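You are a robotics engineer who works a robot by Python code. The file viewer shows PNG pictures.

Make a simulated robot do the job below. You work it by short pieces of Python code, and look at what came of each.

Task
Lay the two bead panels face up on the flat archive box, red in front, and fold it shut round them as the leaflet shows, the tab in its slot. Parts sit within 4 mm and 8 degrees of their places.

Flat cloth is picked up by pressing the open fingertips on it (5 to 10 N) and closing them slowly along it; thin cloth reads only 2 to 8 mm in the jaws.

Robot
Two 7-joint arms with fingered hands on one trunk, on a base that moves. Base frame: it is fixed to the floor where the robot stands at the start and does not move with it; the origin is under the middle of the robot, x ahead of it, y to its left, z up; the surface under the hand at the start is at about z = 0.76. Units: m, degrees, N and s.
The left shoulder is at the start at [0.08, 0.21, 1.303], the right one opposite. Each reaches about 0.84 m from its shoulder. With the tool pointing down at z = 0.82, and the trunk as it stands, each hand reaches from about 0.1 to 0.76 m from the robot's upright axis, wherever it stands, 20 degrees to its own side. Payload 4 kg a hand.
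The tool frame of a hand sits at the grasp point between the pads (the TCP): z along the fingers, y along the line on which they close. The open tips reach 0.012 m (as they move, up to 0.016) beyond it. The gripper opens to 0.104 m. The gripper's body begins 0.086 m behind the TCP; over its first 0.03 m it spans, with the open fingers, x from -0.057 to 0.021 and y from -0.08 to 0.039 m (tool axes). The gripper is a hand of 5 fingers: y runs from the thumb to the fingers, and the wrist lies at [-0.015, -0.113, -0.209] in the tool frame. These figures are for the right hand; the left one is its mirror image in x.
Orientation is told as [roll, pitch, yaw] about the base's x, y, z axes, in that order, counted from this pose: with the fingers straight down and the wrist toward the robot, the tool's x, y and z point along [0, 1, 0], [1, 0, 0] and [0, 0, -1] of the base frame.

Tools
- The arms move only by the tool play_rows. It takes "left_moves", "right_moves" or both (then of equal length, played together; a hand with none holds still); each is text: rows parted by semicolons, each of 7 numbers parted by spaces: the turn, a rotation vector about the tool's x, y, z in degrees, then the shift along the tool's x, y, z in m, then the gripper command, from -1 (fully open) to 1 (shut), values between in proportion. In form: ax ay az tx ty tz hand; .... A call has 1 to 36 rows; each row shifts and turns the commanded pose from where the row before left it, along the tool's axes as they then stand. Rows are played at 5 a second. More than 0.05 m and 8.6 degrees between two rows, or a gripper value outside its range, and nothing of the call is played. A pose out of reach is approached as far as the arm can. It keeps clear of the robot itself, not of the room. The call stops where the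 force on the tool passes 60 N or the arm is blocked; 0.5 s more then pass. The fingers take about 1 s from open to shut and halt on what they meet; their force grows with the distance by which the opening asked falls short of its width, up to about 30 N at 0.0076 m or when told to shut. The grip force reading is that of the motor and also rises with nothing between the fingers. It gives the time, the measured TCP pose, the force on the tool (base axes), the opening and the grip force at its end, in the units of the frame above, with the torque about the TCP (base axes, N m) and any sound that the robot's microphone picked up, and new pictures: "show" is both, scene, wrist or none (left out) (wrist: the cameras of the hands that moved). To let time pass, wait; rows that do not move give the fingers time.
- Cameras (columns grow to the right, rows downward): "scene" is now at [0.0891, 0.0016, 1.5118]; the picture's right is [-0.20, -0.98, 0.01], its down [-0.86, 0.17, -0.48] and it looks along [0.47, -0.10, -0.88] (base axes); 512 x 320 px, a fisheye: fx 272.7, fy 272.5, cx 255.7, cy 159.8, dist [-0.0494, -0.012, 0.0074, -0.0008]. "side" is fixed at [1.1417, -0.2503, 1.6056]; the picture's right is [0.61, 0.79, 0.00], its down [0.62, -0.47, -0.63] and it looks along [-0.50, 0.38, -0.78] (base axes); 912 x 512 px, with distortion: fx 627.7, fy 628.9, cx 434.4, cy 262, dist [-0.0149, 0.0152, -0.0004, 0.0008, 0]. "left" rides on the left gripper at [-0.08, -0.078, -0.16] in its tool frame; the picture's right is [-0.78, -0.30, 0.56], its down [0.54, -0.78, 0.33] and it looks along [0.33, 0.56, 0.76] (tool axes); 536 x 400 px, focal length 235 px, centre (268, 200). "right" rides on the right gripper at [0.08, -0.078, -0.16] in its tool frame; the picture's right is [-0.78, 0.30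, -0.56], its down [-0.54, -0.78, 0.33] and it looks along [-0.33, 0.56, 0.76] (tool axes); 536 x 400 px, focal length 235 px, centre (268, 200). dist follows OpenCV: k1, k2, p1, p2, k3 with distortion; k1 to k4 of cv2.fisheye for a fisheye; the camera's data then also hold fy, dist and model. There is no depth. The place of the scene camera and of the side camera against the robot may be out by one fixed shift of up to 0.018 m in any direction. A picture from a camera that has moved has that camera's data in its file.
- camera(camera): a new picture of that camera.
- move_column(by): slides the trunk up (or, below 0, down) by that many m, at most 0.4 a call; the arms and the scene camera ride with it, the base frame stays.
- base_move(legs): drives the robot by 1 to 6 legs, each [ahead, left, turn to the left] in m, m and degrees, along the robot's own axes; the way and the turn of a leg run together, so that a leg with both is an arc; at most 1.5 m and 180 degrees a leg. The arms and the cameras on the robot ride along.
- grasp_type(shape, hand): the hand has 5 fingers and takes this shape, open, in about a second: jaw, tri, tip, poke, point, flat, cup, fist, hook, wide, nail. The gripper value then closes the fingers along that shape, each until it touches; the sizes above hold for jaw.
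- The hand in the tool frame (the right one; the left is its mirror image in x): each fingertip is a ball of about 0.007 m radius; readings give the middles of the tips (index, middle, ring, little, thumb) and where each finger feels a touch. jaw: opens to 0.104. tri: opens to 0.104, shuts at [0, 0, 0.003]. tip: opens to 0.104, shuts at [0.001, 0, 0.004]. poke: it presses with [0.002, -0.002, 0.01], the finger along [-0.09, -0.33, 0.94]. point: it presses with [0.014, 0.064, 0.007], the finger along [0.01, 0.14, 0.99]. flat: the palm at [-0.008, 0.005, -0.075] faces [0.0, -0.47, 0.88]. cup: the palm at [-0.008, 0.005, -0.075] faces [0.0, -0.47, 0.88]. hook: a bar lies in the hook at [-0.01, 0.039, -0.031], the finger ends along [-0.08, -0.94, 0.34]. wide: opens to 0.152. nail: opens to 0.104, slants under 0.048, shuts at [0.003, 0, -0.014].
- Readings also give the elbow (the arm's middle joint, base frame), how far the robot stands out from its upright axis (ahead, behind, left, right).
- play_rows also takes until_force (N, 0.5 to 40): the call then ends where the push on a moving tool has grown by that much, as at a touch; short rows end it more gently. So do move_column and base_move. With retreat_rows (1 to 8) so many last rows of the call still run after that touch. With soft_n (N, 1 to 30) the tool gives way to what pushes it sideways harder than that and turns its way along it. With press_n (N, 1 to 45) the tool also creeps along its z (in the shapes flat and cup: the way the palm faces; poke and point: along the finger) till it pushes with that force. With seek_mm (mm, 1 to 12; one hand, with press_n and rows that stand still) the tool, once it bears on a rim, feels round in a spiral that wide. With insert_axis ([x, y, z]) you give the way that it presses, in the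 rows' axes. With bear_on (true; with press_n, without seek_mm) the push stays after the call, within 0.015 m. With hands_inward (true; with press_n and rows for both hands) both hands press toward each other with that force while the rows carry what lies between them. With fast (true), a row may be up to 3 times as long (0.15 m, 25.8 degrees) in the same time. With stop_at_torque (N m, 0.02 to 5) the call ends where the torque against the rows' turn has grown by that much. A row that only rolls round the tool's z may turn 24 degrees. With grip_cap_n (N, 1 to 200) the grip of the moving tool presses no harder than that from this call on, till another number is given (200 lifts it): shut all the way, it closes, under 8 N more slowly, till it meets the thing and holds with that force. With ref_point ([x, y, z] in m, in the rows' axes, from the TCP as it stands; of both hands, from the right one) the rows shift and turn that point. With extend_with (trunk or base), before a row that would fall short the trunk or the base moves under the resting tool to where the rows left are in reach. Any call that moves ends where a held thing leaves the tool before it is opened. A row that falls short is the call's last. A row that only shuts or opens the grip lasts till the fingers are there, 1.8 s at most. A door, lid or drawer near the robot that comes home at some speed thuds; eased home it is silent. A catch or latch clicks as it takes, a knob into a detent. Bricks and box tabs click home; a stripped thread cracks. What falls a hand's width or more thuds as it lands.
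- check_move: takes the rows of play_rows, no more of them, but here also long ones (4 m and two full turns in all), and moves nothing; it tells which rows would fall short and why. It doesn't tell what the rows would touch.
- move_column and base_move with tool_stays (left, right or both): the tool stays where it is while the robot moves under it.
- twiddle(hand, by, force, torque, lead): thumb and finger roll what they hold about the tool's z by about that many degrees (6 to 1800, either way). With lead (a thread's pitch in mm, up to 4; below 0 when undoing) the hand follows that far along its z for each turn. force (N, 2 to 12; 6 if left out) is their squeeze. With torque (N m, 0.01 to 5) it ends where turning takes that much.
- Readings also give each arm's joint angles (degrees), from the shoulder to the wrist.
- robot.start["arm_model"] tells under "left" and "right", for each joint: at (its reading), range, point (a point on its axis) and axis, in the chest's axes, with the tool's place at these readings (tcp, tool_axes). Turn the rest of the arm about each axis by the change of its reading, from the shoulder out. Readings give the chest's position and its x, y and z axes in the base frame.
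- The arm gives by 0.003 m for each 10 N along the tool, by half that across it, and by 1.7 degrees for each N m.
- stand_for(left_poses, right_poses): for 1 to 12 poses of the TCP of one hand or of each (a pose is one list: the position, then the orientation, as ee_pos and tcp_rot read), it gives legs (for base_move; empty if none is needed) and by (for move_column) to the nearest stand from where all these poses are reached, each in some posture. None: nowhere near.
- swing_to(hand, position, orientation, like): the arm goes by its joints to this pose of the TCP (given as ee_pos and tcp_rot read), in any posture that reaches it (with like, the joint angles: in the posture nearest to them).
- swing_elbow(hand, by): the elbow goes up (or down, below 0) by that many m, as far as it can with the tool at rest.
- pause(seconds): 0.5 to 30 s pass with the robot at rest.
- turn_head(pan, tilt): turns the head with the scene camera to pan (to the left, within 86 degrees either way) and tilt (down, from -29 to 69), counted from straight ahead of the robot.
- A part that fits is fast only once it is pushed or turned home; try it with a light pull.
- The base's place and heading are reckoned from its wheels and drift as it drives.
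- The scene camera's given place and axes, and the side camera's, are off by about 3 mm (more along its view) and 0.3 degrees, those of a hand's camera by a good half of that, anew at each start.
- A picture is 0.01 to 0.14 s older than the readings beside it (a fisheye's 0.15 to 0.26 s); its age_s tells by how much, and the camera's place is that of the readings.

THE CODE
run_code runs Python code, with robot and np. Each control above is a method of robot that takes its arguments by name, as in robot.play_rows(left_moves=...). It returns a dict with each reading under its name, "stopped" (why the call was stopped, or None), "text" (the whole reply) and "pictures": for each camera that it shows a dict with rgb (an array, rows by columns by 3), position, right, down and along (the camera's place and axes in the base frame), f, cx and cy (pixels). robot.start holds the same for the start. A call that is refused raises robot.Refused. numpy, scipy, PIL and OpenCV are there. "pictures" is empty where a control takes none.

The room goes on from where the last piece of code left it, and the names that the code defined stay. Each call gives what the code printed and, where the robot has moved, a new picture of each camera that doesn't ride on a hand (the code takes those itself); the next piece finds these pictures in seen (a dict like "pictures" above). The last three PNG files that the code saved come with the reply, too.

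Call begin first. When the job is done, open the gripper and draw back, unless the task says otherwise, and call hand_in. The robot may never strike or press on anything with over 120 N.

Request:
begin()

```text
The code runs in /workdir/runs/start0.
t: 0.0
left_ee_pos: [0.543, 0.2697, 1.0803]
left_tcp_rot: [0.0, -0.1, 0.1]
left_wrist_force: [0.2, 0.3, -1.0]
left_moment: [-0.03, 0.0, 0.0]
left_width: 0.1039
left_grasp_force: 0.0
left_shape: jaw
left_fingertips: [[-0.0058, 0.0583, 0.0029], [0.0109, 0.0585, 0.0032], [0.0278, 0.0596, 0.0004], [0.0425, 0.0574, -0.0187], [0.0005, -0.0584, 0.0016]]
left_joint angles: [12.9, 38.7, -4.3, 97.8, 7.4, -99.8, -5.1]
left_elbow: [0.2475, 0.2501, 1.0564]
right_ee_pos: [0.4086, -0.1153, 1.0824]
right_tcp_rot: [0.0, -0.2, -0.1]
right_wrist_force: [0.2, 0.5, -0.3]
right_moment: [-0.02, 0.02, 0.01]
right_width: 0.1035
right_grasp_force: 0.0
right_shape: jaw
right_fingertips: [[0.0051, 0.0571, 0.0028], [-0.0109, 0.0588, 0.0029], [-0.0286, 0.0593, 0.0001], [-0.0425, 0.0563, -0.0188], [-0.0006, -0.0592, 0.0025]]
right_joint angles: [-12.4, 22.4, -4.4, 126.4, -8.6, -112.9, 11.4]
right_elbow: [0.1724, -0.1883, 1.0173]
trunk travel left (down, up): [-0.678, 0.162]
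robot x, y, heading: [0.0007, -0.0017, -0.0]
stands out: [0.619, 0.272, 0.332, 0.273]
chest position: [-0.0096, 0.0141, 1.3044]
chest axes: [[1.0, 0.0001, 0.0079], [0.0, 0.9999, -0.0107], [-0.0079, 0.0107, 0.9999]]
head pan, tilt: [-11.6, 62.1]
at 0 s; pictures: scene, side
```

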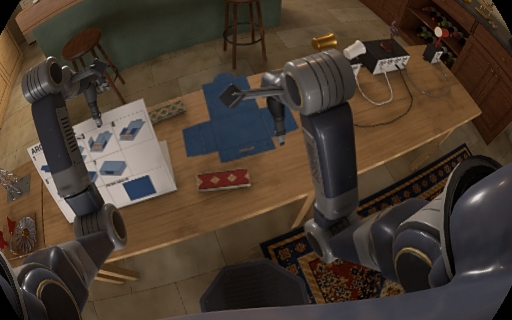

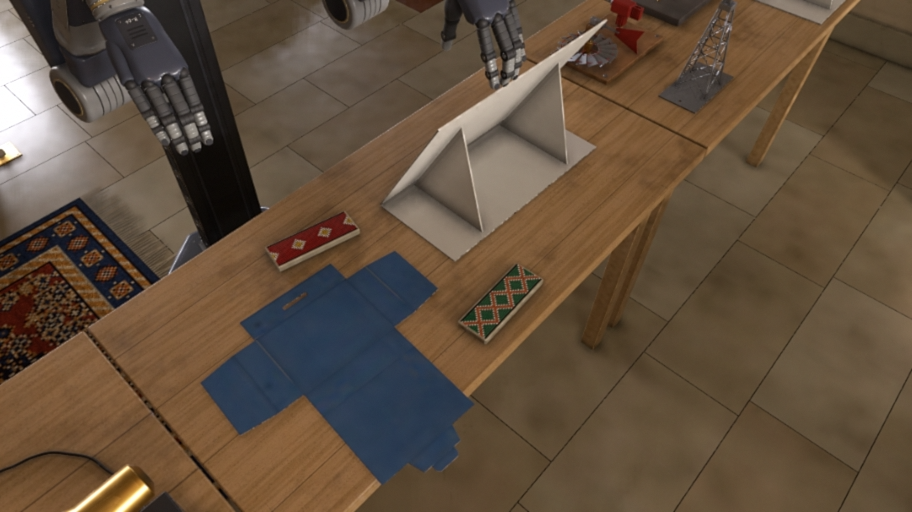

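```python
import numpy as np, cv2
from PIL import Image
print(robot.start.keys())
def save(p,name,scale=1):
    im=Image.fromarray(p['rgb'])
    if scale!=1: im=im.resize((int(im.width*scale),int(im.height*scale)),Image.LANCZOS)
    im.save(name)
for c in ['left','right','scene']:
    r=robot.camera(camera=c)
    p=r['pictures'][c]
    print(c,{k:v for k,v in p.items() if k!='rgb'})
    save(p,c+'.png',2)
print(robot.start['arm_model'])
```

```text
dict_keys(['stopped', 'text', 't', 'left_ee_pos', 'left_tcp_rot', 'left_wrist_force', 'left_moment', 'left_width', 'left_grasp_force', 'left_shape', 'left_fingertips', 'left_joint angles', 'left_elbow', 'right_ee_pos', 'right_tcp_rot', 'right_wrist_force', 'right_moment', 'right_width', 'right_grasp_force', 'right_shape', 'right_fingertips', 'right_joint angles', 'right_elbow', 'trunk travel left (down, up)', 'robot x, y, heading', 'stands out', 'chest position', 'chest axes', 'head pan, tilt', 'pictures', 'arm_model'])
left {'position': array([0.4656, 0.1902, 1.24  ]), 'right': array([-0.2938, -0.7765, -0.5576]), 'down': array([-0.7759,  0.5343, -0.3352]), 'along': array([ 0.5582,  0.3341, -0.7595]), 'f': 235.0, 'cx': 268.0, 'cy': 200.0, 'age_s': 0.019}
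right {'position': array([ 0.3302, -0.0353,  1.2418]), 'right': array([ 0.2912, -0.7774,  0.5577]), 'down': array([-0.776 , -0.5328, -0.3376]), 'along': array([ 0.5596, -0.3344, -0.7583]), 'f': 235.0, 'cx': 268.0, 'cy': 200.0, 'age_s': 0.043}
scene {'position': array([0.0891, 0.0016, 1.5118]), 'right': array([-0.2017, -0.9794,  0.0089]), 'down': array([-0.862 ,  0.1732, -0.4764]), 'along': array([ 0.465 , -0.1038, -0.8792]), 'f': 272.7, 'cx': 255.7, 'cy': 159.8, 'fy': 272.5, 'dist': array([-0.0494, -0.012 ,  0.0074, -0.0008]), 'model': 'fisheye', 'age_s': 0.251}
{'left': {'at': [12.88, 38.7, -4.34, 97.78, 7.42, -99.77, -5.13], 'range': [[-107.0, 107.0], [-66.0, 124.0], [-147.0, 147.0], [2.0, 147.0], [-164.0, 164.0], [-115.0, 115.0], [-172.0, 172.0]], 'point': [[0.0909, 0.1953, 0.0702], [0.0903, 0.196, 0.0002], [0.1446, 0.2093, -0.0704], [0.2557, 0.2385, -0.2473], [0.3081, 0.2422, -0.1644], [0.4491, 0.2569, -0.0178], [0.4905, 0.2582, -0.0743]], 'axis': [[0.0079, -0.0107, 0.9999], [0.2228, -0.9748, -0.0122], [-0.6034, -0.1478, 0.7837], [0.1642, -0.9846, -0.0592], [-0.6915, -0.0721, -0.7188], [0.0719, -0.9969, 0.0308], [-0.5911, -0.0177, 0.8064]], 'slides': [False, False, False, False, False, False, False], 'tcp': [0.5598, 0.2466, -0.2288], 'tool_axes': [[0.0002, 0.9998, 0.0221], [0.9999, 0.0001, -0.0133], [-0.0133, 0.0221, -0.9997]]}, 'right': {'at': [-12.41, 22.39, -4.39, 126.41, -8.62, -112.93, 11.39], 'range': [[-107.0, 107.0], [-66.0, 124.0], [-147.0, 147.0], [2.0, 147.0], [-164.0, 164.0], [-115.0, 115.0], [-172.0, 172.0]], 'point': [[0.0909, -0.2247, 0.0657], [0.0903, -0.2239, -0.0043], [0.1231, -0.2157, -0.0877], [0.182, -0.2018, -0.2898], [0.2133, -0.1909, -0.1975], [0.3148, -0.1579, -0.0237], [0.3562, -0.1567, -0.0801]], 'axis': [[-0.0079, 0.0107, -0.9999], [0.2148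, -0.9766, -0.0122], [0.3647, 0.0918, -0.9266], [0.2836, -0.9588, 0.0167], [0.4973, 0.1619, 0.8524], [0.1575, -0.983, 0.0948], [0.5921, 0.0172, -0.8057]], 'slides': [False, False, False, False, False, False, False], 'tcp': [0.4257, -0.1383, -0.2339], 'tool_axes': [[0.0017, 0.9997, 0.0226], [0.9999, -0.0014, -0.0122], [-0.0121, 0.0226, -0.9997]]}}
at 0 s; pictures: left.png, right.png, scene.png
```

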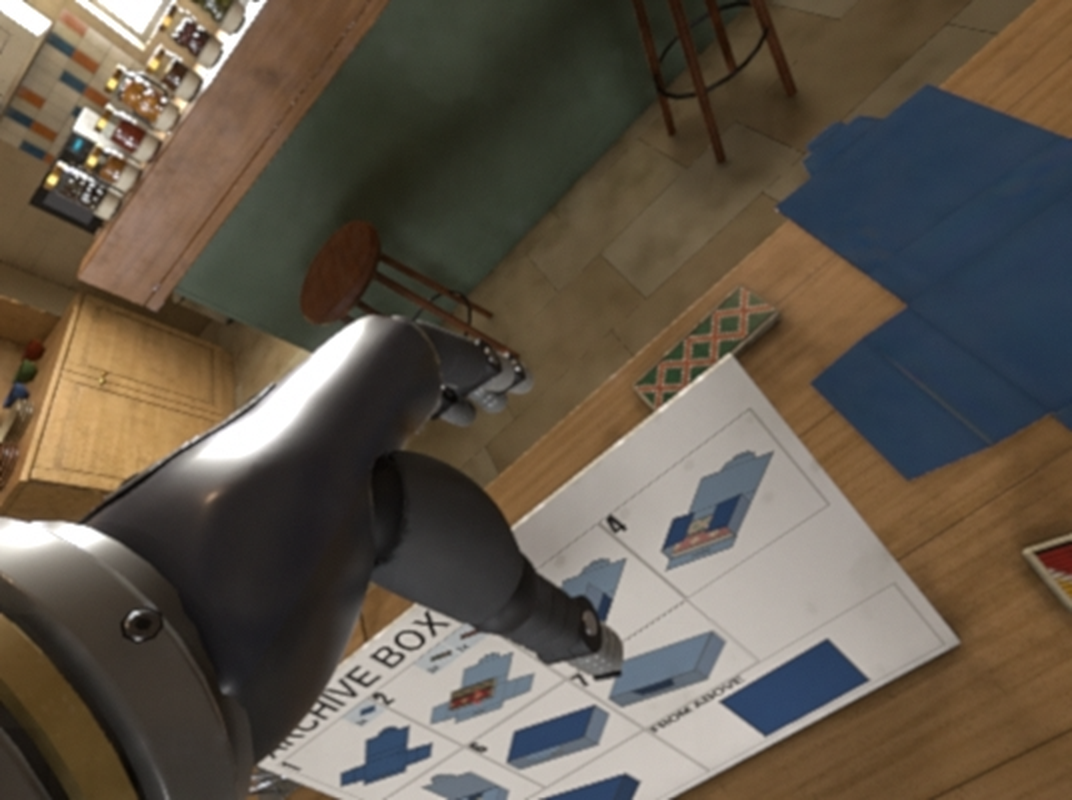

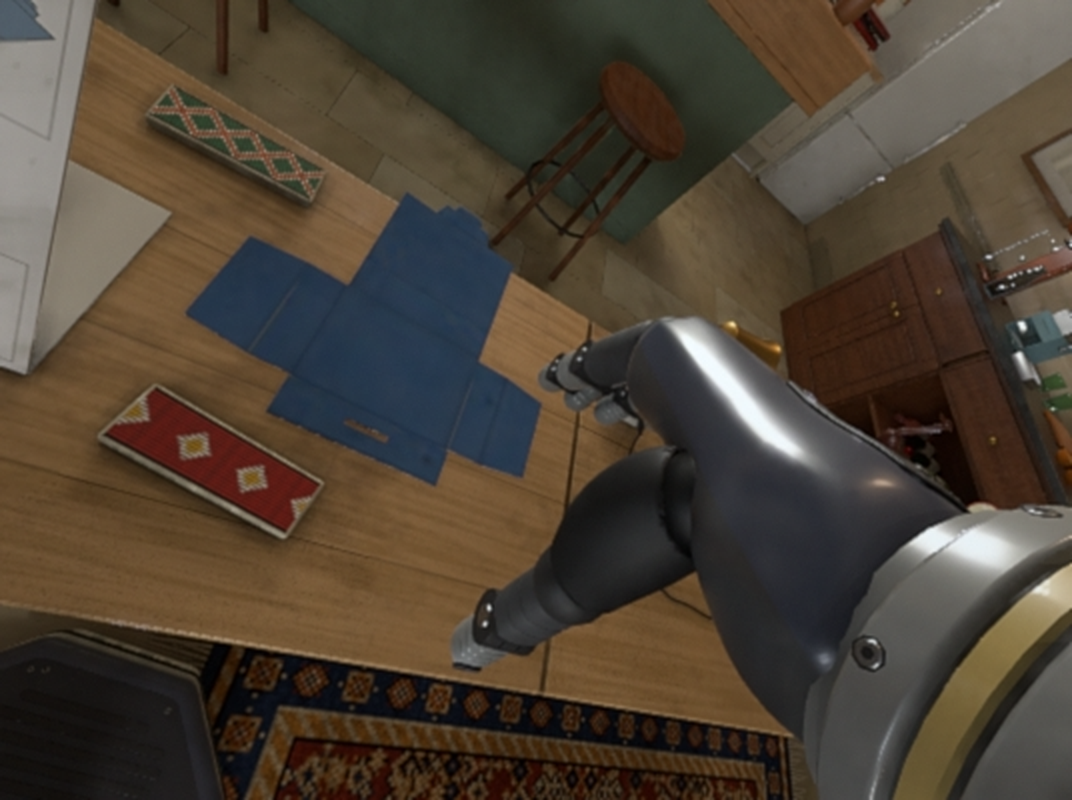

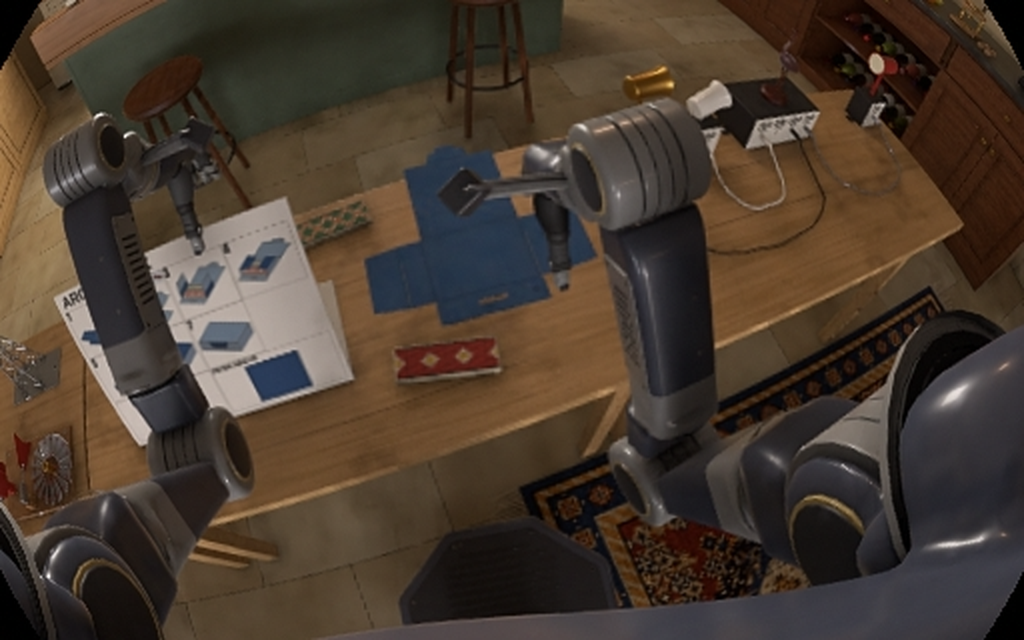

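```python
from scipy.spatial.transform import Rotation as Rot, Slerp
R0=np.array([[0,1,0],[1,0,0],[0,0,-1.]]).T
def Rof(rpy): return Rot.from_euler('xyz',rpy,degrees=True).as_matrix()@R0
def rpyof(R): return Rot.from_matrix(R@R0.T).as_euler('xyz',degrees=True)
def camR(p): 
    M=np.array([p['right'],p['down'],p['along']],float).T
    u,s,vt=np.linalg.svd(M); return u@vt
def Kof(p): return np.array([[p['f'],0,p['cx']],[0,p.get('fy',p['f']),p['cy']],[0,0,1.]])
def ray(p,uv):
    pt=np.array([[uv]],float)
    if p.get('model')=='fisheye': n=cv2.fisheye.undistortPoints(pt,Kof(p),np.array(p['dist'],float))[0,0]
    elif 'dist' in p: n=cv2.undistortPoints(pt,Kof(p),np.array(p['dist'],float))[0,0]
    else: n=[(uv[0]-p['cx'])/p['f'],(uv[1]-p['cy'])/p['f']]
    d=camR(p)@np.array([n[0],n[1],1.]); return np.array(p['position'],float),d/np.linalg.norm(d)
def onz(p,uv,z):
    o,d=ray(p,uv); return o+d*(z-o[2])/d[2]
def proj(p,X):
    X=np.atleast_2d(np.array(X,float)); Xc=(X-np.array(p['position']))@camR(p)
    if p.get('model')=='fisheye': return cv2.fisheye.projectPoints(Xc[:,None,:].copy(),np.zeros(3),np.zeros(3),Kof(p),np.array(p['dist'],float))[0][:,0]
    if 'dist' in p: return cv2.projectPoints(Xc[:,None,:].copy(),np.zeros(3),np.zeros(3),Kof(p),np.array(p['dist'],float))[0][:,0]
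    return np.stack([p['f']*Xc[:,0]/Xc[:,2]+p['cx'],p['f']*Xc[:,1]/Xc[:,2]+p['cy']],1)
def tri(obs):
    A=np.zeros((3,3));b=np.zeros(3);rs=[]
    for p,uv in obs:
        o,d=ray(p,uv);M=np.eye(3)-np.outer(d,d);A+=M;b+=M@o;rs.append((o,M))
    X=np.linalg.solve(A,b)
    return X,[float(np.linalg.norm(M@(X-o))) for o,M in rs]
def cam(c): return robot.camera(camera=c)['pictures'][c]
P0={c:cam(c) for c in ['left','right','scene','side']}
np.set_printoptions(precision=4,suppress=True)
print({k:v for k,v in P0['side'].items() if k!='rgb'})
L,Rr,S,D=P0['left'],P0['right'],P0['scene'],P0['side']
print('leaf top right',tri([(L,(365,177)),(S,(143.5,99)),(D,(438,131))]))
print('leaf bot right',tri([(L,(479.5,321)),(S,(176.5,189.5)),(D,(383,205)),(Rr,(13,187))]))
print('leaf top left',tri([(S,(27,148)),(D,(607,20))]))
print('leaf bot left',onz(S,(70,223),0.76))
print('blank',tri([(L,(406,191.5)),(Rr,(124.5,118)),(D,(437,288))]))
print('blank',tri([(L,(454.5,239)),(Rr,(93.5,157)),(D,(394,251))]))
print(robot.start['text'])
```

```text
{'position': array([ 1.1417, -0.2503,  1.6056]), 'right': array([0.6073, 0.7945, 0.    ]), 'down': array([ 0.617 , -0.4716, -0.63  ]), 'along': array([-0.5005,  0.3826, -0.7766]), 'f': 627.7, 'cx': 434.4, 'cy': 262.0, 'fy': 628.9, 'dist': array([-0.0149,  0.0152, -0.0004,  0.0008,  0.    ]), 'model': 'radial', 'age_s': 0.039}
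leaf top right (array([0.5784, 0.1856, 1.0254]), [0.004520865115750476, 0.0042448361755922, 0.000860206164181251])
leaf bot right (array([0.432 , 0.1647, 0.7637]), [0.0044541528372851295, 0.005812672171161785, 0.006273668520525705, 0.007892081305803168])
leaf top left (array([0.5199, 0.6023, 1.0244]), [1.122983981833132e-05, 1.1229839818363268e-05])
leaf bot left [0.3711 0.5841 0.76  ]
blank (array([0.6481, 0.1278, 0.7661]), [0.00012319513852719816, 0.004730267598093163, 0.004648282765646361])
blank (array([0.5393, 0.1166, 0.7661]), [0.000786363496497377, 0.005852338206484647, 0.005166310361485457])
t: 0.0
left_ee_pos: [0.543, 0.2697, 1.0803]
left_tcp_rot: [0.0, -0.1, 0.1]
left_wrist_force: [0.2, 0.3, -1.0]
left_moment: [-0.03, 0.0, 0.0]
left_width: 0.1039
left_grasp_force: 0.0
left_shape: jaw
left_fingertips: [[-0.0058, 0.0583, 0.0029], [0.0109, 0.0585, 0.0032], [0.0278, 0.0596, 0.0004], [0.0425, 0.0574, -0.0187], [0.0005, -0.0584, 0.0016]]
left_joint angles: [12.9, 38.7, -4.3, 97.8, 7.4, -99.8, -5.1]
left_elbow: [0.2475, 0.2501, 1.0564]
right_ee_pos: [0.4086, -0.1153, 1.0824]
right_tcp_rot: [0.0, -0.2, -0.1]
right_wrist_force: [0.2, 0.5, -0.3]
right_moment: [-0.02, 0.02, 0.01]
right_width: 0.1035
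right_grasp_force: 0.0
right_shape: jaw
right_fingertips: [[0.0051, 0.0571, 0.0028], [-0.0109, 0.0588, 0.0029], [-0.0286, 0.0593, 0.0001], [-0.0425, 0.0563, -0.0188], [-0.0006, -0.0592, 0.0025]]
right_joint angles: [-12.4, 22.4, -4.4, 126.4, -8.6, -112.9, 11.4]
right_elbow: [0.1724, -0.1883, 1.0173]
trunk travel left (down, up): [-0.678, 0.162]
robot x, y, heading: [0.0007, -0.0017, -0.0]
stands out: [0.619, 0.272, 0.332, 0.273]
chest position: [-0.0096, 0.0141, 1.3044]
chest axes: [[1.0, 0.0001, 0.0079], [0.0, 0.9999, -0.0107], [-0.0079, 0.0107, 0.9999]]
head pan, tilt: [-11.6, 62.1]
at 0 s; pictures: none, as the robot has not moved
```

```python
ST={'r':robot.start}
G={'left':-1.0,'right':-1.0}
def upd(r):
    if 'left_ee_pos' in r: ST['r']=r
    return r
def pose(h):
    r=ST['r']; return np.array(r[h+'_ee_pos'],float),Rof(r[h+'_tcp_rot'])
def mkrows(p0,Ra,wps,g0,step=0.03,astep=7.0):
    # wps: list of (p,R,g[,n])
    rows=[];p=np.array(p0,float);R=Ra.copy();g=g0
    for w in wps:
        p1=np.array(w[0],float) if w[0] is not None else p.copy(); R1=w[1] if w[1] is not None else R.copy()
        g1=w[2] if len(w)>2 and w[2] is not None else g
        rv=Rot.from_matrix(R.T@R1).as_rotvec()
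        n=max(1,int(np.ceil(np.linalg.norm(p1-p)/step-1e-6)),int(np.ceil(np.degrees(np.linalg.norm(rv))/astep-1e-6)))
        if len(w)>3: n=max(n,w[3])
        pa=p.copy();dR=Rot.from_rotvec(rv/n).as_matrix()
        for i in range(n):
            pn=pa+(p1-pa)*(i+1)/n
            t=R.T@(pn-p)
            rows.append(list(np.degrees(rv/n))+list(t)+[g1])
            R=R@dR;p=pn
        g=g1
    return rows
def txt(rows): return '; '.join(' '.join('%.5f'%v for v in r) for r in rows)
def brief(r,hs=('left','right')):
    print('t',r.get('t'),'stopped:',r.get('stopped'))
    for h in hs:
        print(' ',h,r[h+'_ee_pos'],r[h+'_tcp_rot'],'F',r[h+'_wrist_force'],'M',r[h+'_moment'],'w',r[h+'_width'],'gf',r[h+'_grasp_force'])
    known=('t:','left_ee','left_tcp','left_wrist','left_moment','left_width','left_grasp','left_shape','left_fingertips','left_joint','left_elbow','right_ee','right_tcp','right_wrist','right_moment','right_width','right_grasp','right_shape','right_fingertips','right_joint','right_elbow','trunk travel','robot x','stands out','chest','head pan','at ')
    for l in r['text'].split('\n'):
        if l.strip() and not l.startswith(known): print('  >>',l)
def go(h,wps,step=0.03,astep=7.0,check=False,quiet=False,**kw):
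    p,R=pose(h); rows=mkrows(p,R,wps,G[h],step,astep)
    if check:
        r=robot.check_move(**{h+'_moves':txt(rows)}); print(r['text']); return r
    for i in range(0,len(rows),36):
        r=upd(robot.play_rows(**{h+'_moves':txt(rows[i:i+36])},**kw))
        G[h]=rows[min(i+36,len(rows))-1][6]
        if r['stopped']: break
    if not quiet: brief(r,(h,))
    return r
w=[([0.543,0.27,1.12],None),([0.40,0.40,1.12],None),([0.33,0.47,1.0],Rof([0,-15,0]))]
go('left',w,check=True)
```

```text
every row is in reach
left fingertips at the last pose, as now bent (base frame): [[0.388, 0.463, 1.011], [0.389, 0.48, 1.011], [0.389, 0.497, 1.015], [0.381, 0.512, 1.032], [0.275, 0.469, 0.982]]
at 0 s; pictures: scene, side
```

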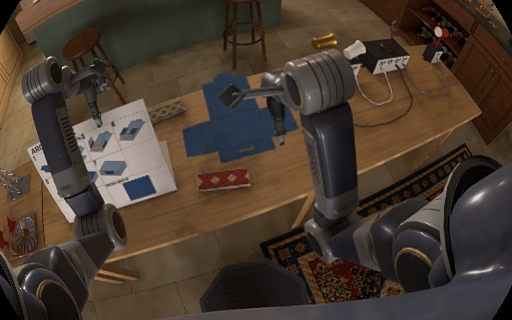

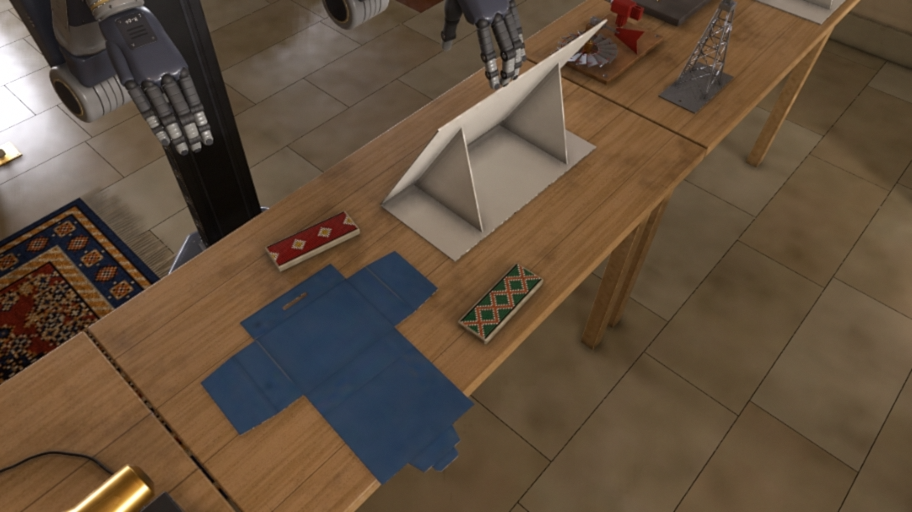

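```python
w=[([0.543,0.27,1.12],None),([0.40,0.40,1.12],None),([0.33,0.47,0.97],Rof([0,-15,0]))]
go('left',w)
p=cam('left'); save(p,'left.png',2); LF1=p
```

```text
t 4.3 stopped: None
  left [0.3324, 0.4697, 0.9687] [0.2, -15.1, -0.3] F [-0.3, 0.2, -0.9] M [0.01, 0.03, -0.01] w 0.1039 gf 0.1
  >> left joints allow a turn about the tool's z of: [170.0, -130.0]
at 4 s; pictures: scene, side, left.png
```

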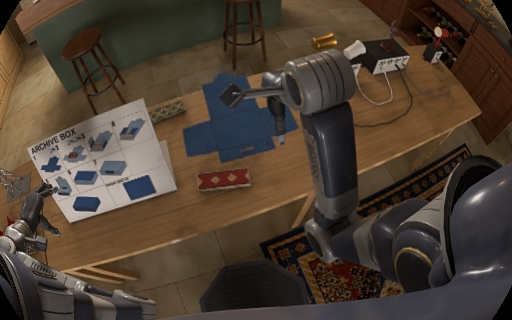

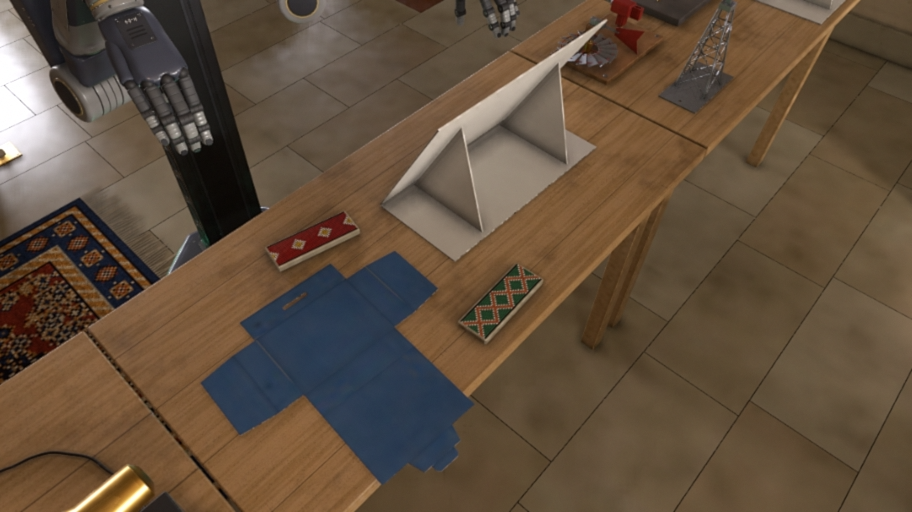

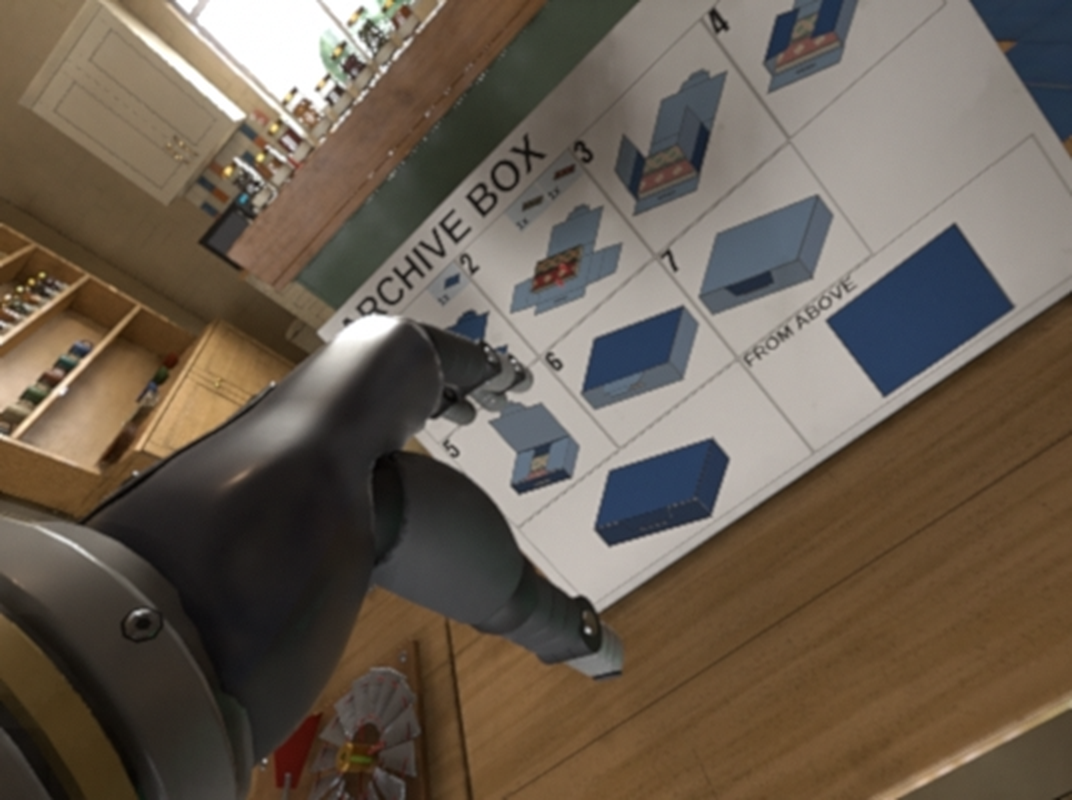

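```python
def rect(p,O,ux,uy,W,H,res):
    xs=np.arange(int(W/res))*res; ys=np.arange(int(H/res))*res
    X=np.array(O)[None,None]+xs[None,:,None]*np.array(ux)+ys[:,None,None]*np.array(uy)
    uv=proj(p,X.reshape(-1,3)).reshape(len(ys),len(xs),2).astype(np.float32)
    return cv2.remap(p['rgb'],uv[...,0],uv[...,1],cv2.INTER_CUBIC)
TL=np.array([0.5199,0.6023,1.0244]);TR=np.array([0.5784,0.1856,1.0254]);BR=np.array([0.432,0.1647,0.7637])
lux=(TR-TL)/np.linalg.norm(TR-TL);luy=(BR-TR)/np.linalg.norm(BR-TR)
Image.fromarray(rect(LF1,TL,lux,luy,0.42,0.30,0.0003)).save('leaf.png')
```

```text
at 4 s; pictures: leaf.png
```

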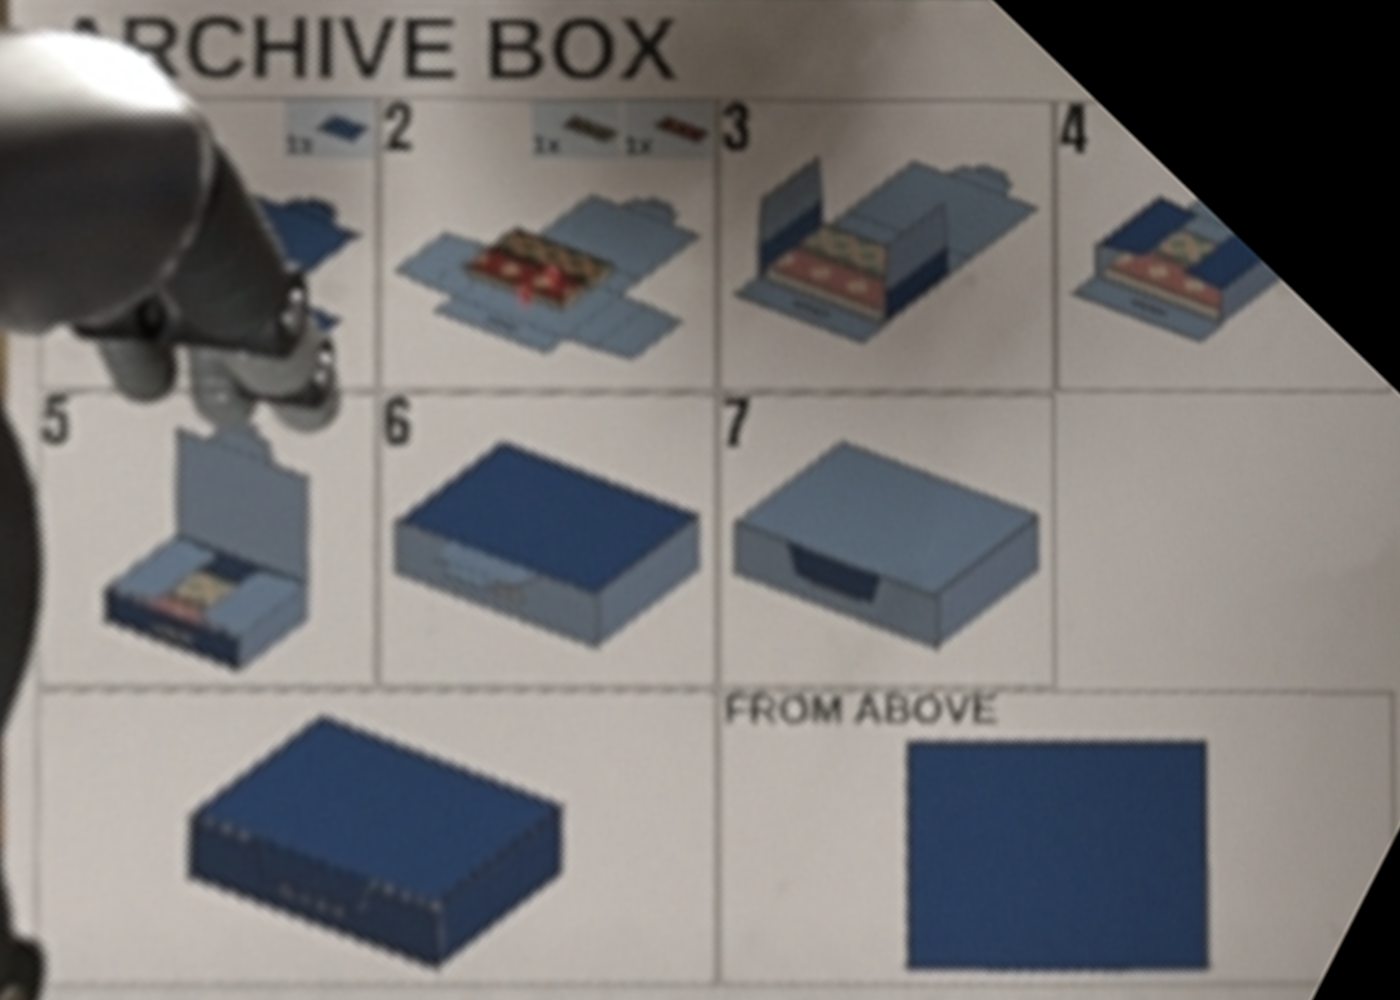

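```python
ln=np.cross(luy,lux); ln/=np.linalg.norm(ln); print(ln)
def clear(p,R):
    pts=np.array([[-0.006,0.066,0.01],[0.028,0.066,0.008],[0.05,0.066,-0.01],[0,0.074,-0.05],[0.05,0.074,-0.05],[0,-0.06,0.01]])
    return ((pts@R.T+p-BR)@ln).min(), (R@np.array([-0.08,-0.078,-0.16])+p-BR)@ln
for p_,r_ in [([0.37,0.56,0.93],[0,-15,0]),([0.37,0.54,0.95],[0,-25,-10]),([0.39,0.45,0.93],[0,-15,0]),([0.36,0.50,0.88],[0,-10,0])]:
    print(clear(np.array(p_),Rof(r_)))
go('left',[([0.37,0.56,0.94],Rof([0,-15,0]))])
LF2=cam('left')
go('left',[([0.385,0.43,0.93],Rof([0,-15,0]))])
LF3=cam('left')
Image.fromarray(rect(LF2,TL,lux,luy,0.42,0.30,0.0003)).save('leaf.png')
Image.fromarray(rect(LF3,TL,lux,luy,0.42,0.30,0.0003)).save('leaf2.png')
```

```text
[-0.8623 -0.1199  0.492 ]
(np.float64(0.03237670681210535), np.float64(0.2642605588630713))
(np.float64(0.05043176267791332), np.float64(0.2912510561048359))
(np.float64(0.028317048414661854), np.float64(0.2602009004656278))
(np.float64(0.020267181504294747), np.float64(0.2497514616966778))
t 5.5 stopped: None
  left [0.3695, 0.5602, 0.9406] [0.0, -15.1, 0.0] F [0.3, -0.3, 0.6] M [-0.02, -0.02, 0.03] w 0.1039 gf 0.0
  >> left joints allow a turn about the tool's z of: [130.0, -250.0]
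t 7.0 stopped: None
  left [0.3851, 0.4285, 0.9299] [0.2, -15.1, 0.1] F [0.3, -0.8, -0.1] M [0.01, -0.02, 0.02] w 0.1039 gf 0.1
  >> left joints allow a turn about the tool's z of: [180.0, -130.0]
at 7 s; pictures: scene, side, leaf.png, leaf2.png
```

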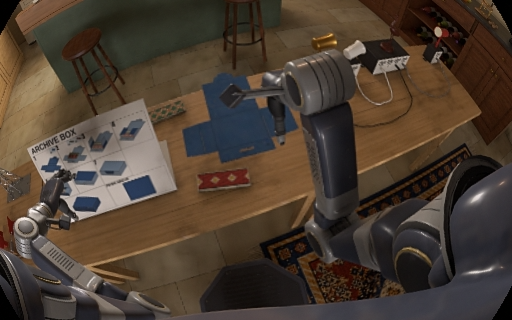

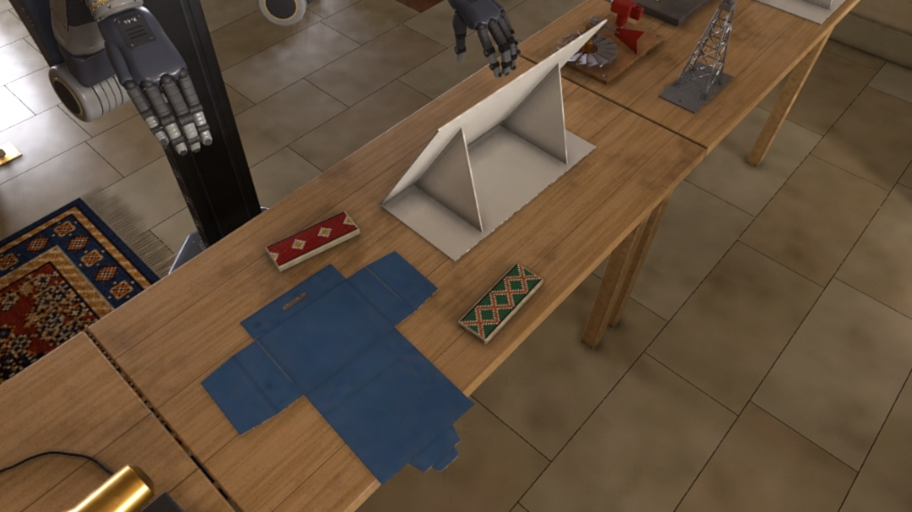

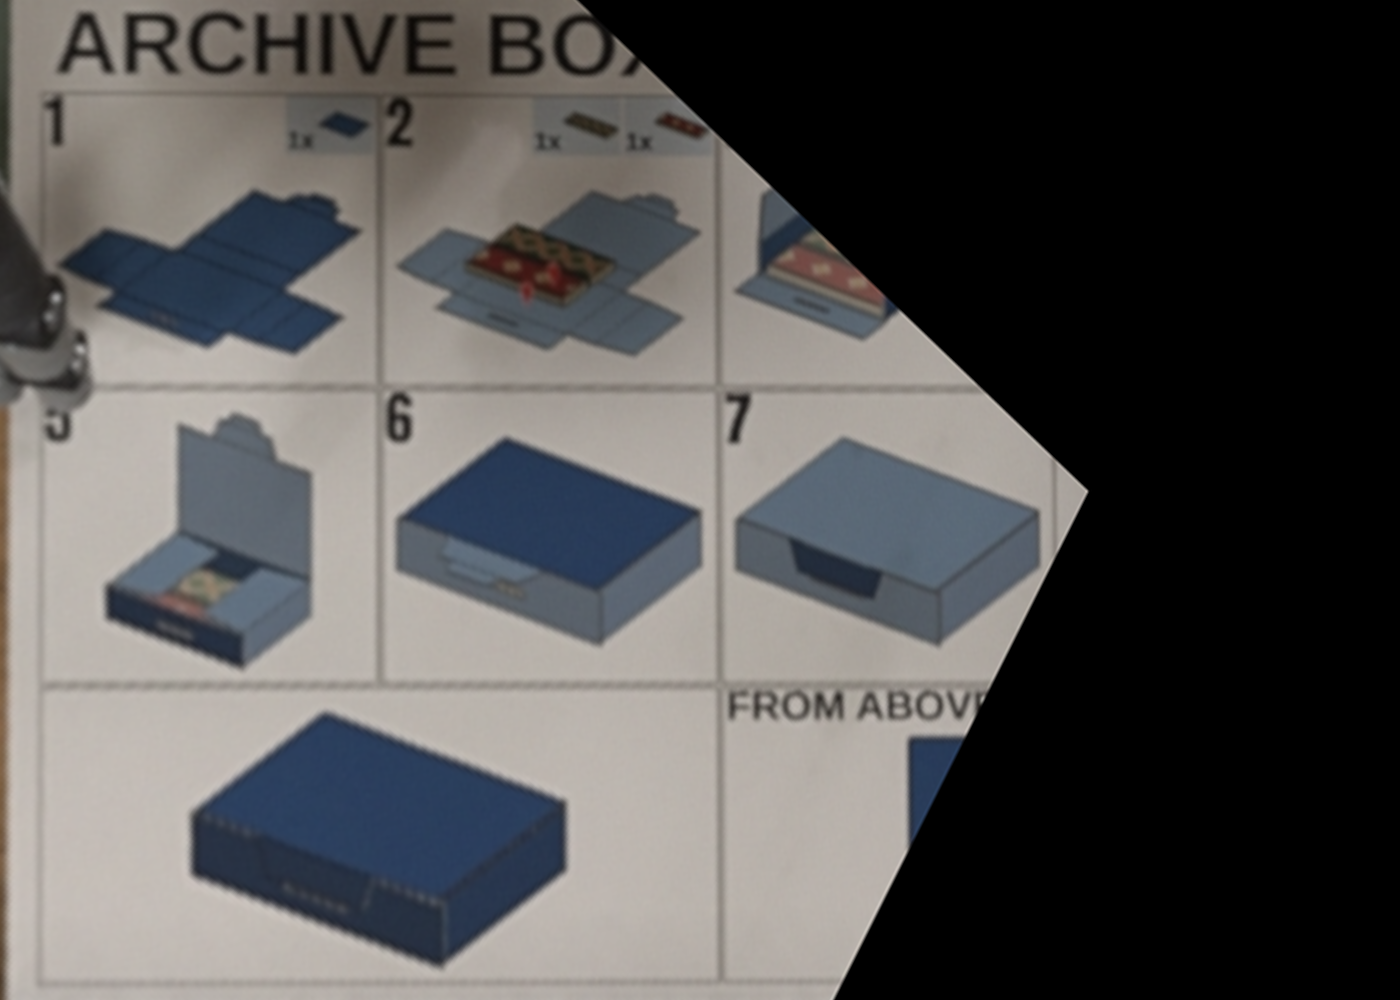

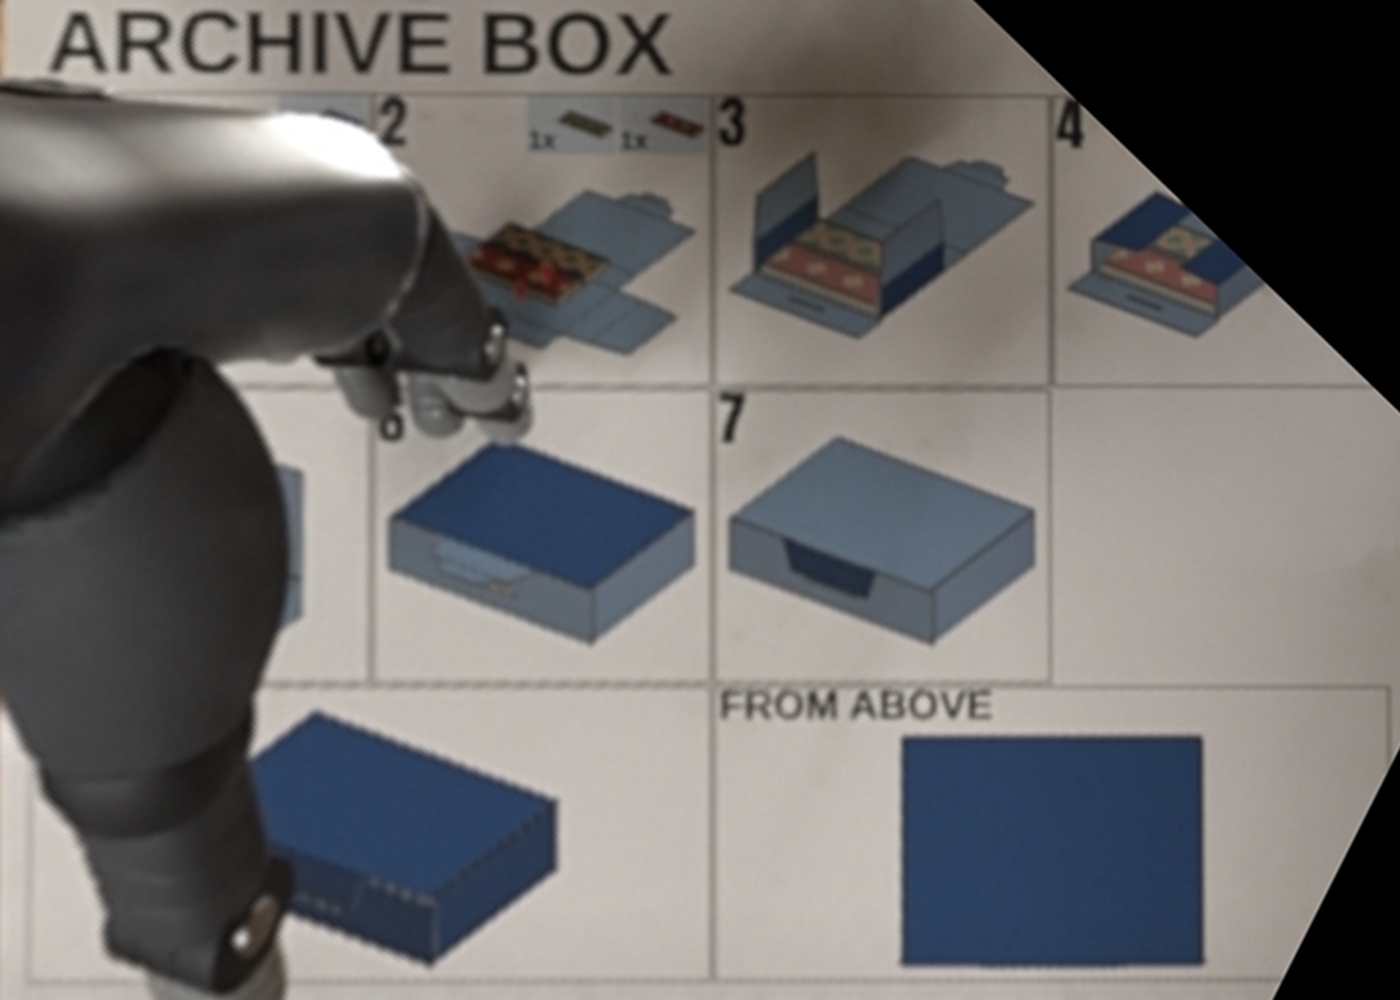

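```python
go('left',[([0.33,0.36,1.0],Rof([0,0,0])),([0.36,0.25,1.05],Rof([0,0,0]))])
go('right',[([0.52,-0.20,0.93],Rof([0,0,0]))])
def top(p,z=0.762,x0=0.92,y0=0.36,W=0.68,H=0.56,res=0.0005,grid=0.05,name=None,gain=1.0):
    im=rect(p,[x0,y0,z],[0,-1,0],[-1,0,0],W,H,res)
    if gain!=1: im=np.clip(im.astype(float)*gain,0,255).astype(np.uint8)
    im=np.ascontiguousarray(im)
    if grid:
        for x in np.arange(np.ceil((x0-H)/grid)*grid,x0,grid):
            v=int(round((x0-x)/res)); cv2.line(im,(0,v),(12,v),(255,255,0),1); cv2.putText(im,'%.2f'%x,(14,v+4),0,0.4,(255,255,0),1)
            for y in np.arange(np.ceil((y0-W)/grid)*grid,y0,grid):
                u=int(round((y0-y)/res)); cv2.drawMarker(im,(u,v),(255,255,0),cv2.MARKER_CROSS,5,1)
        for y in np.arange(np.ceil((y0-W)/grid)*grid,y0,grid):
            u=int(round((y0-y)/res)); cv2.line(im,(u,0),(u,12),(255,255,0),1); cv2.putText(im,'%.2f'%y,(u-15,24),0,0.4,(255,255,0),1)
    if name: Image.fromarray(im).save(name)
    return im
A1=cam('right'); D1=cam('side'); B1=cam('left')
top(A1,name='a.png',gain=1.5); top(D1,name='b.png',gain=1.3); save(A1,'c.png',2)
```

```text
t 9.2 stopped: None
  left [0.3598, 0.252, 1.0509] [0.0, 0.2, 0.1] F [-0.5, -1.2, 0.6] M [0.02, -0.02, 0.0] w 0.1039 gf 0.1
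  >> left joints allow a turn about the tool's z of: [230.0, -30.0]
t 11.7 stopped: None
  right [0.5205, -0.2014, 0.9296] [0.0, -0.1, 0.0] F [-0.2, -1.0, 0.2] M [0.01, -0.02, -0.02] w 0.1039 gf 0.2
  >> right joints allow a turn about the tool's z of: [180.0, -190.0]
at 12 s; pictures: scene, side, a.png, b.png, c.png
```

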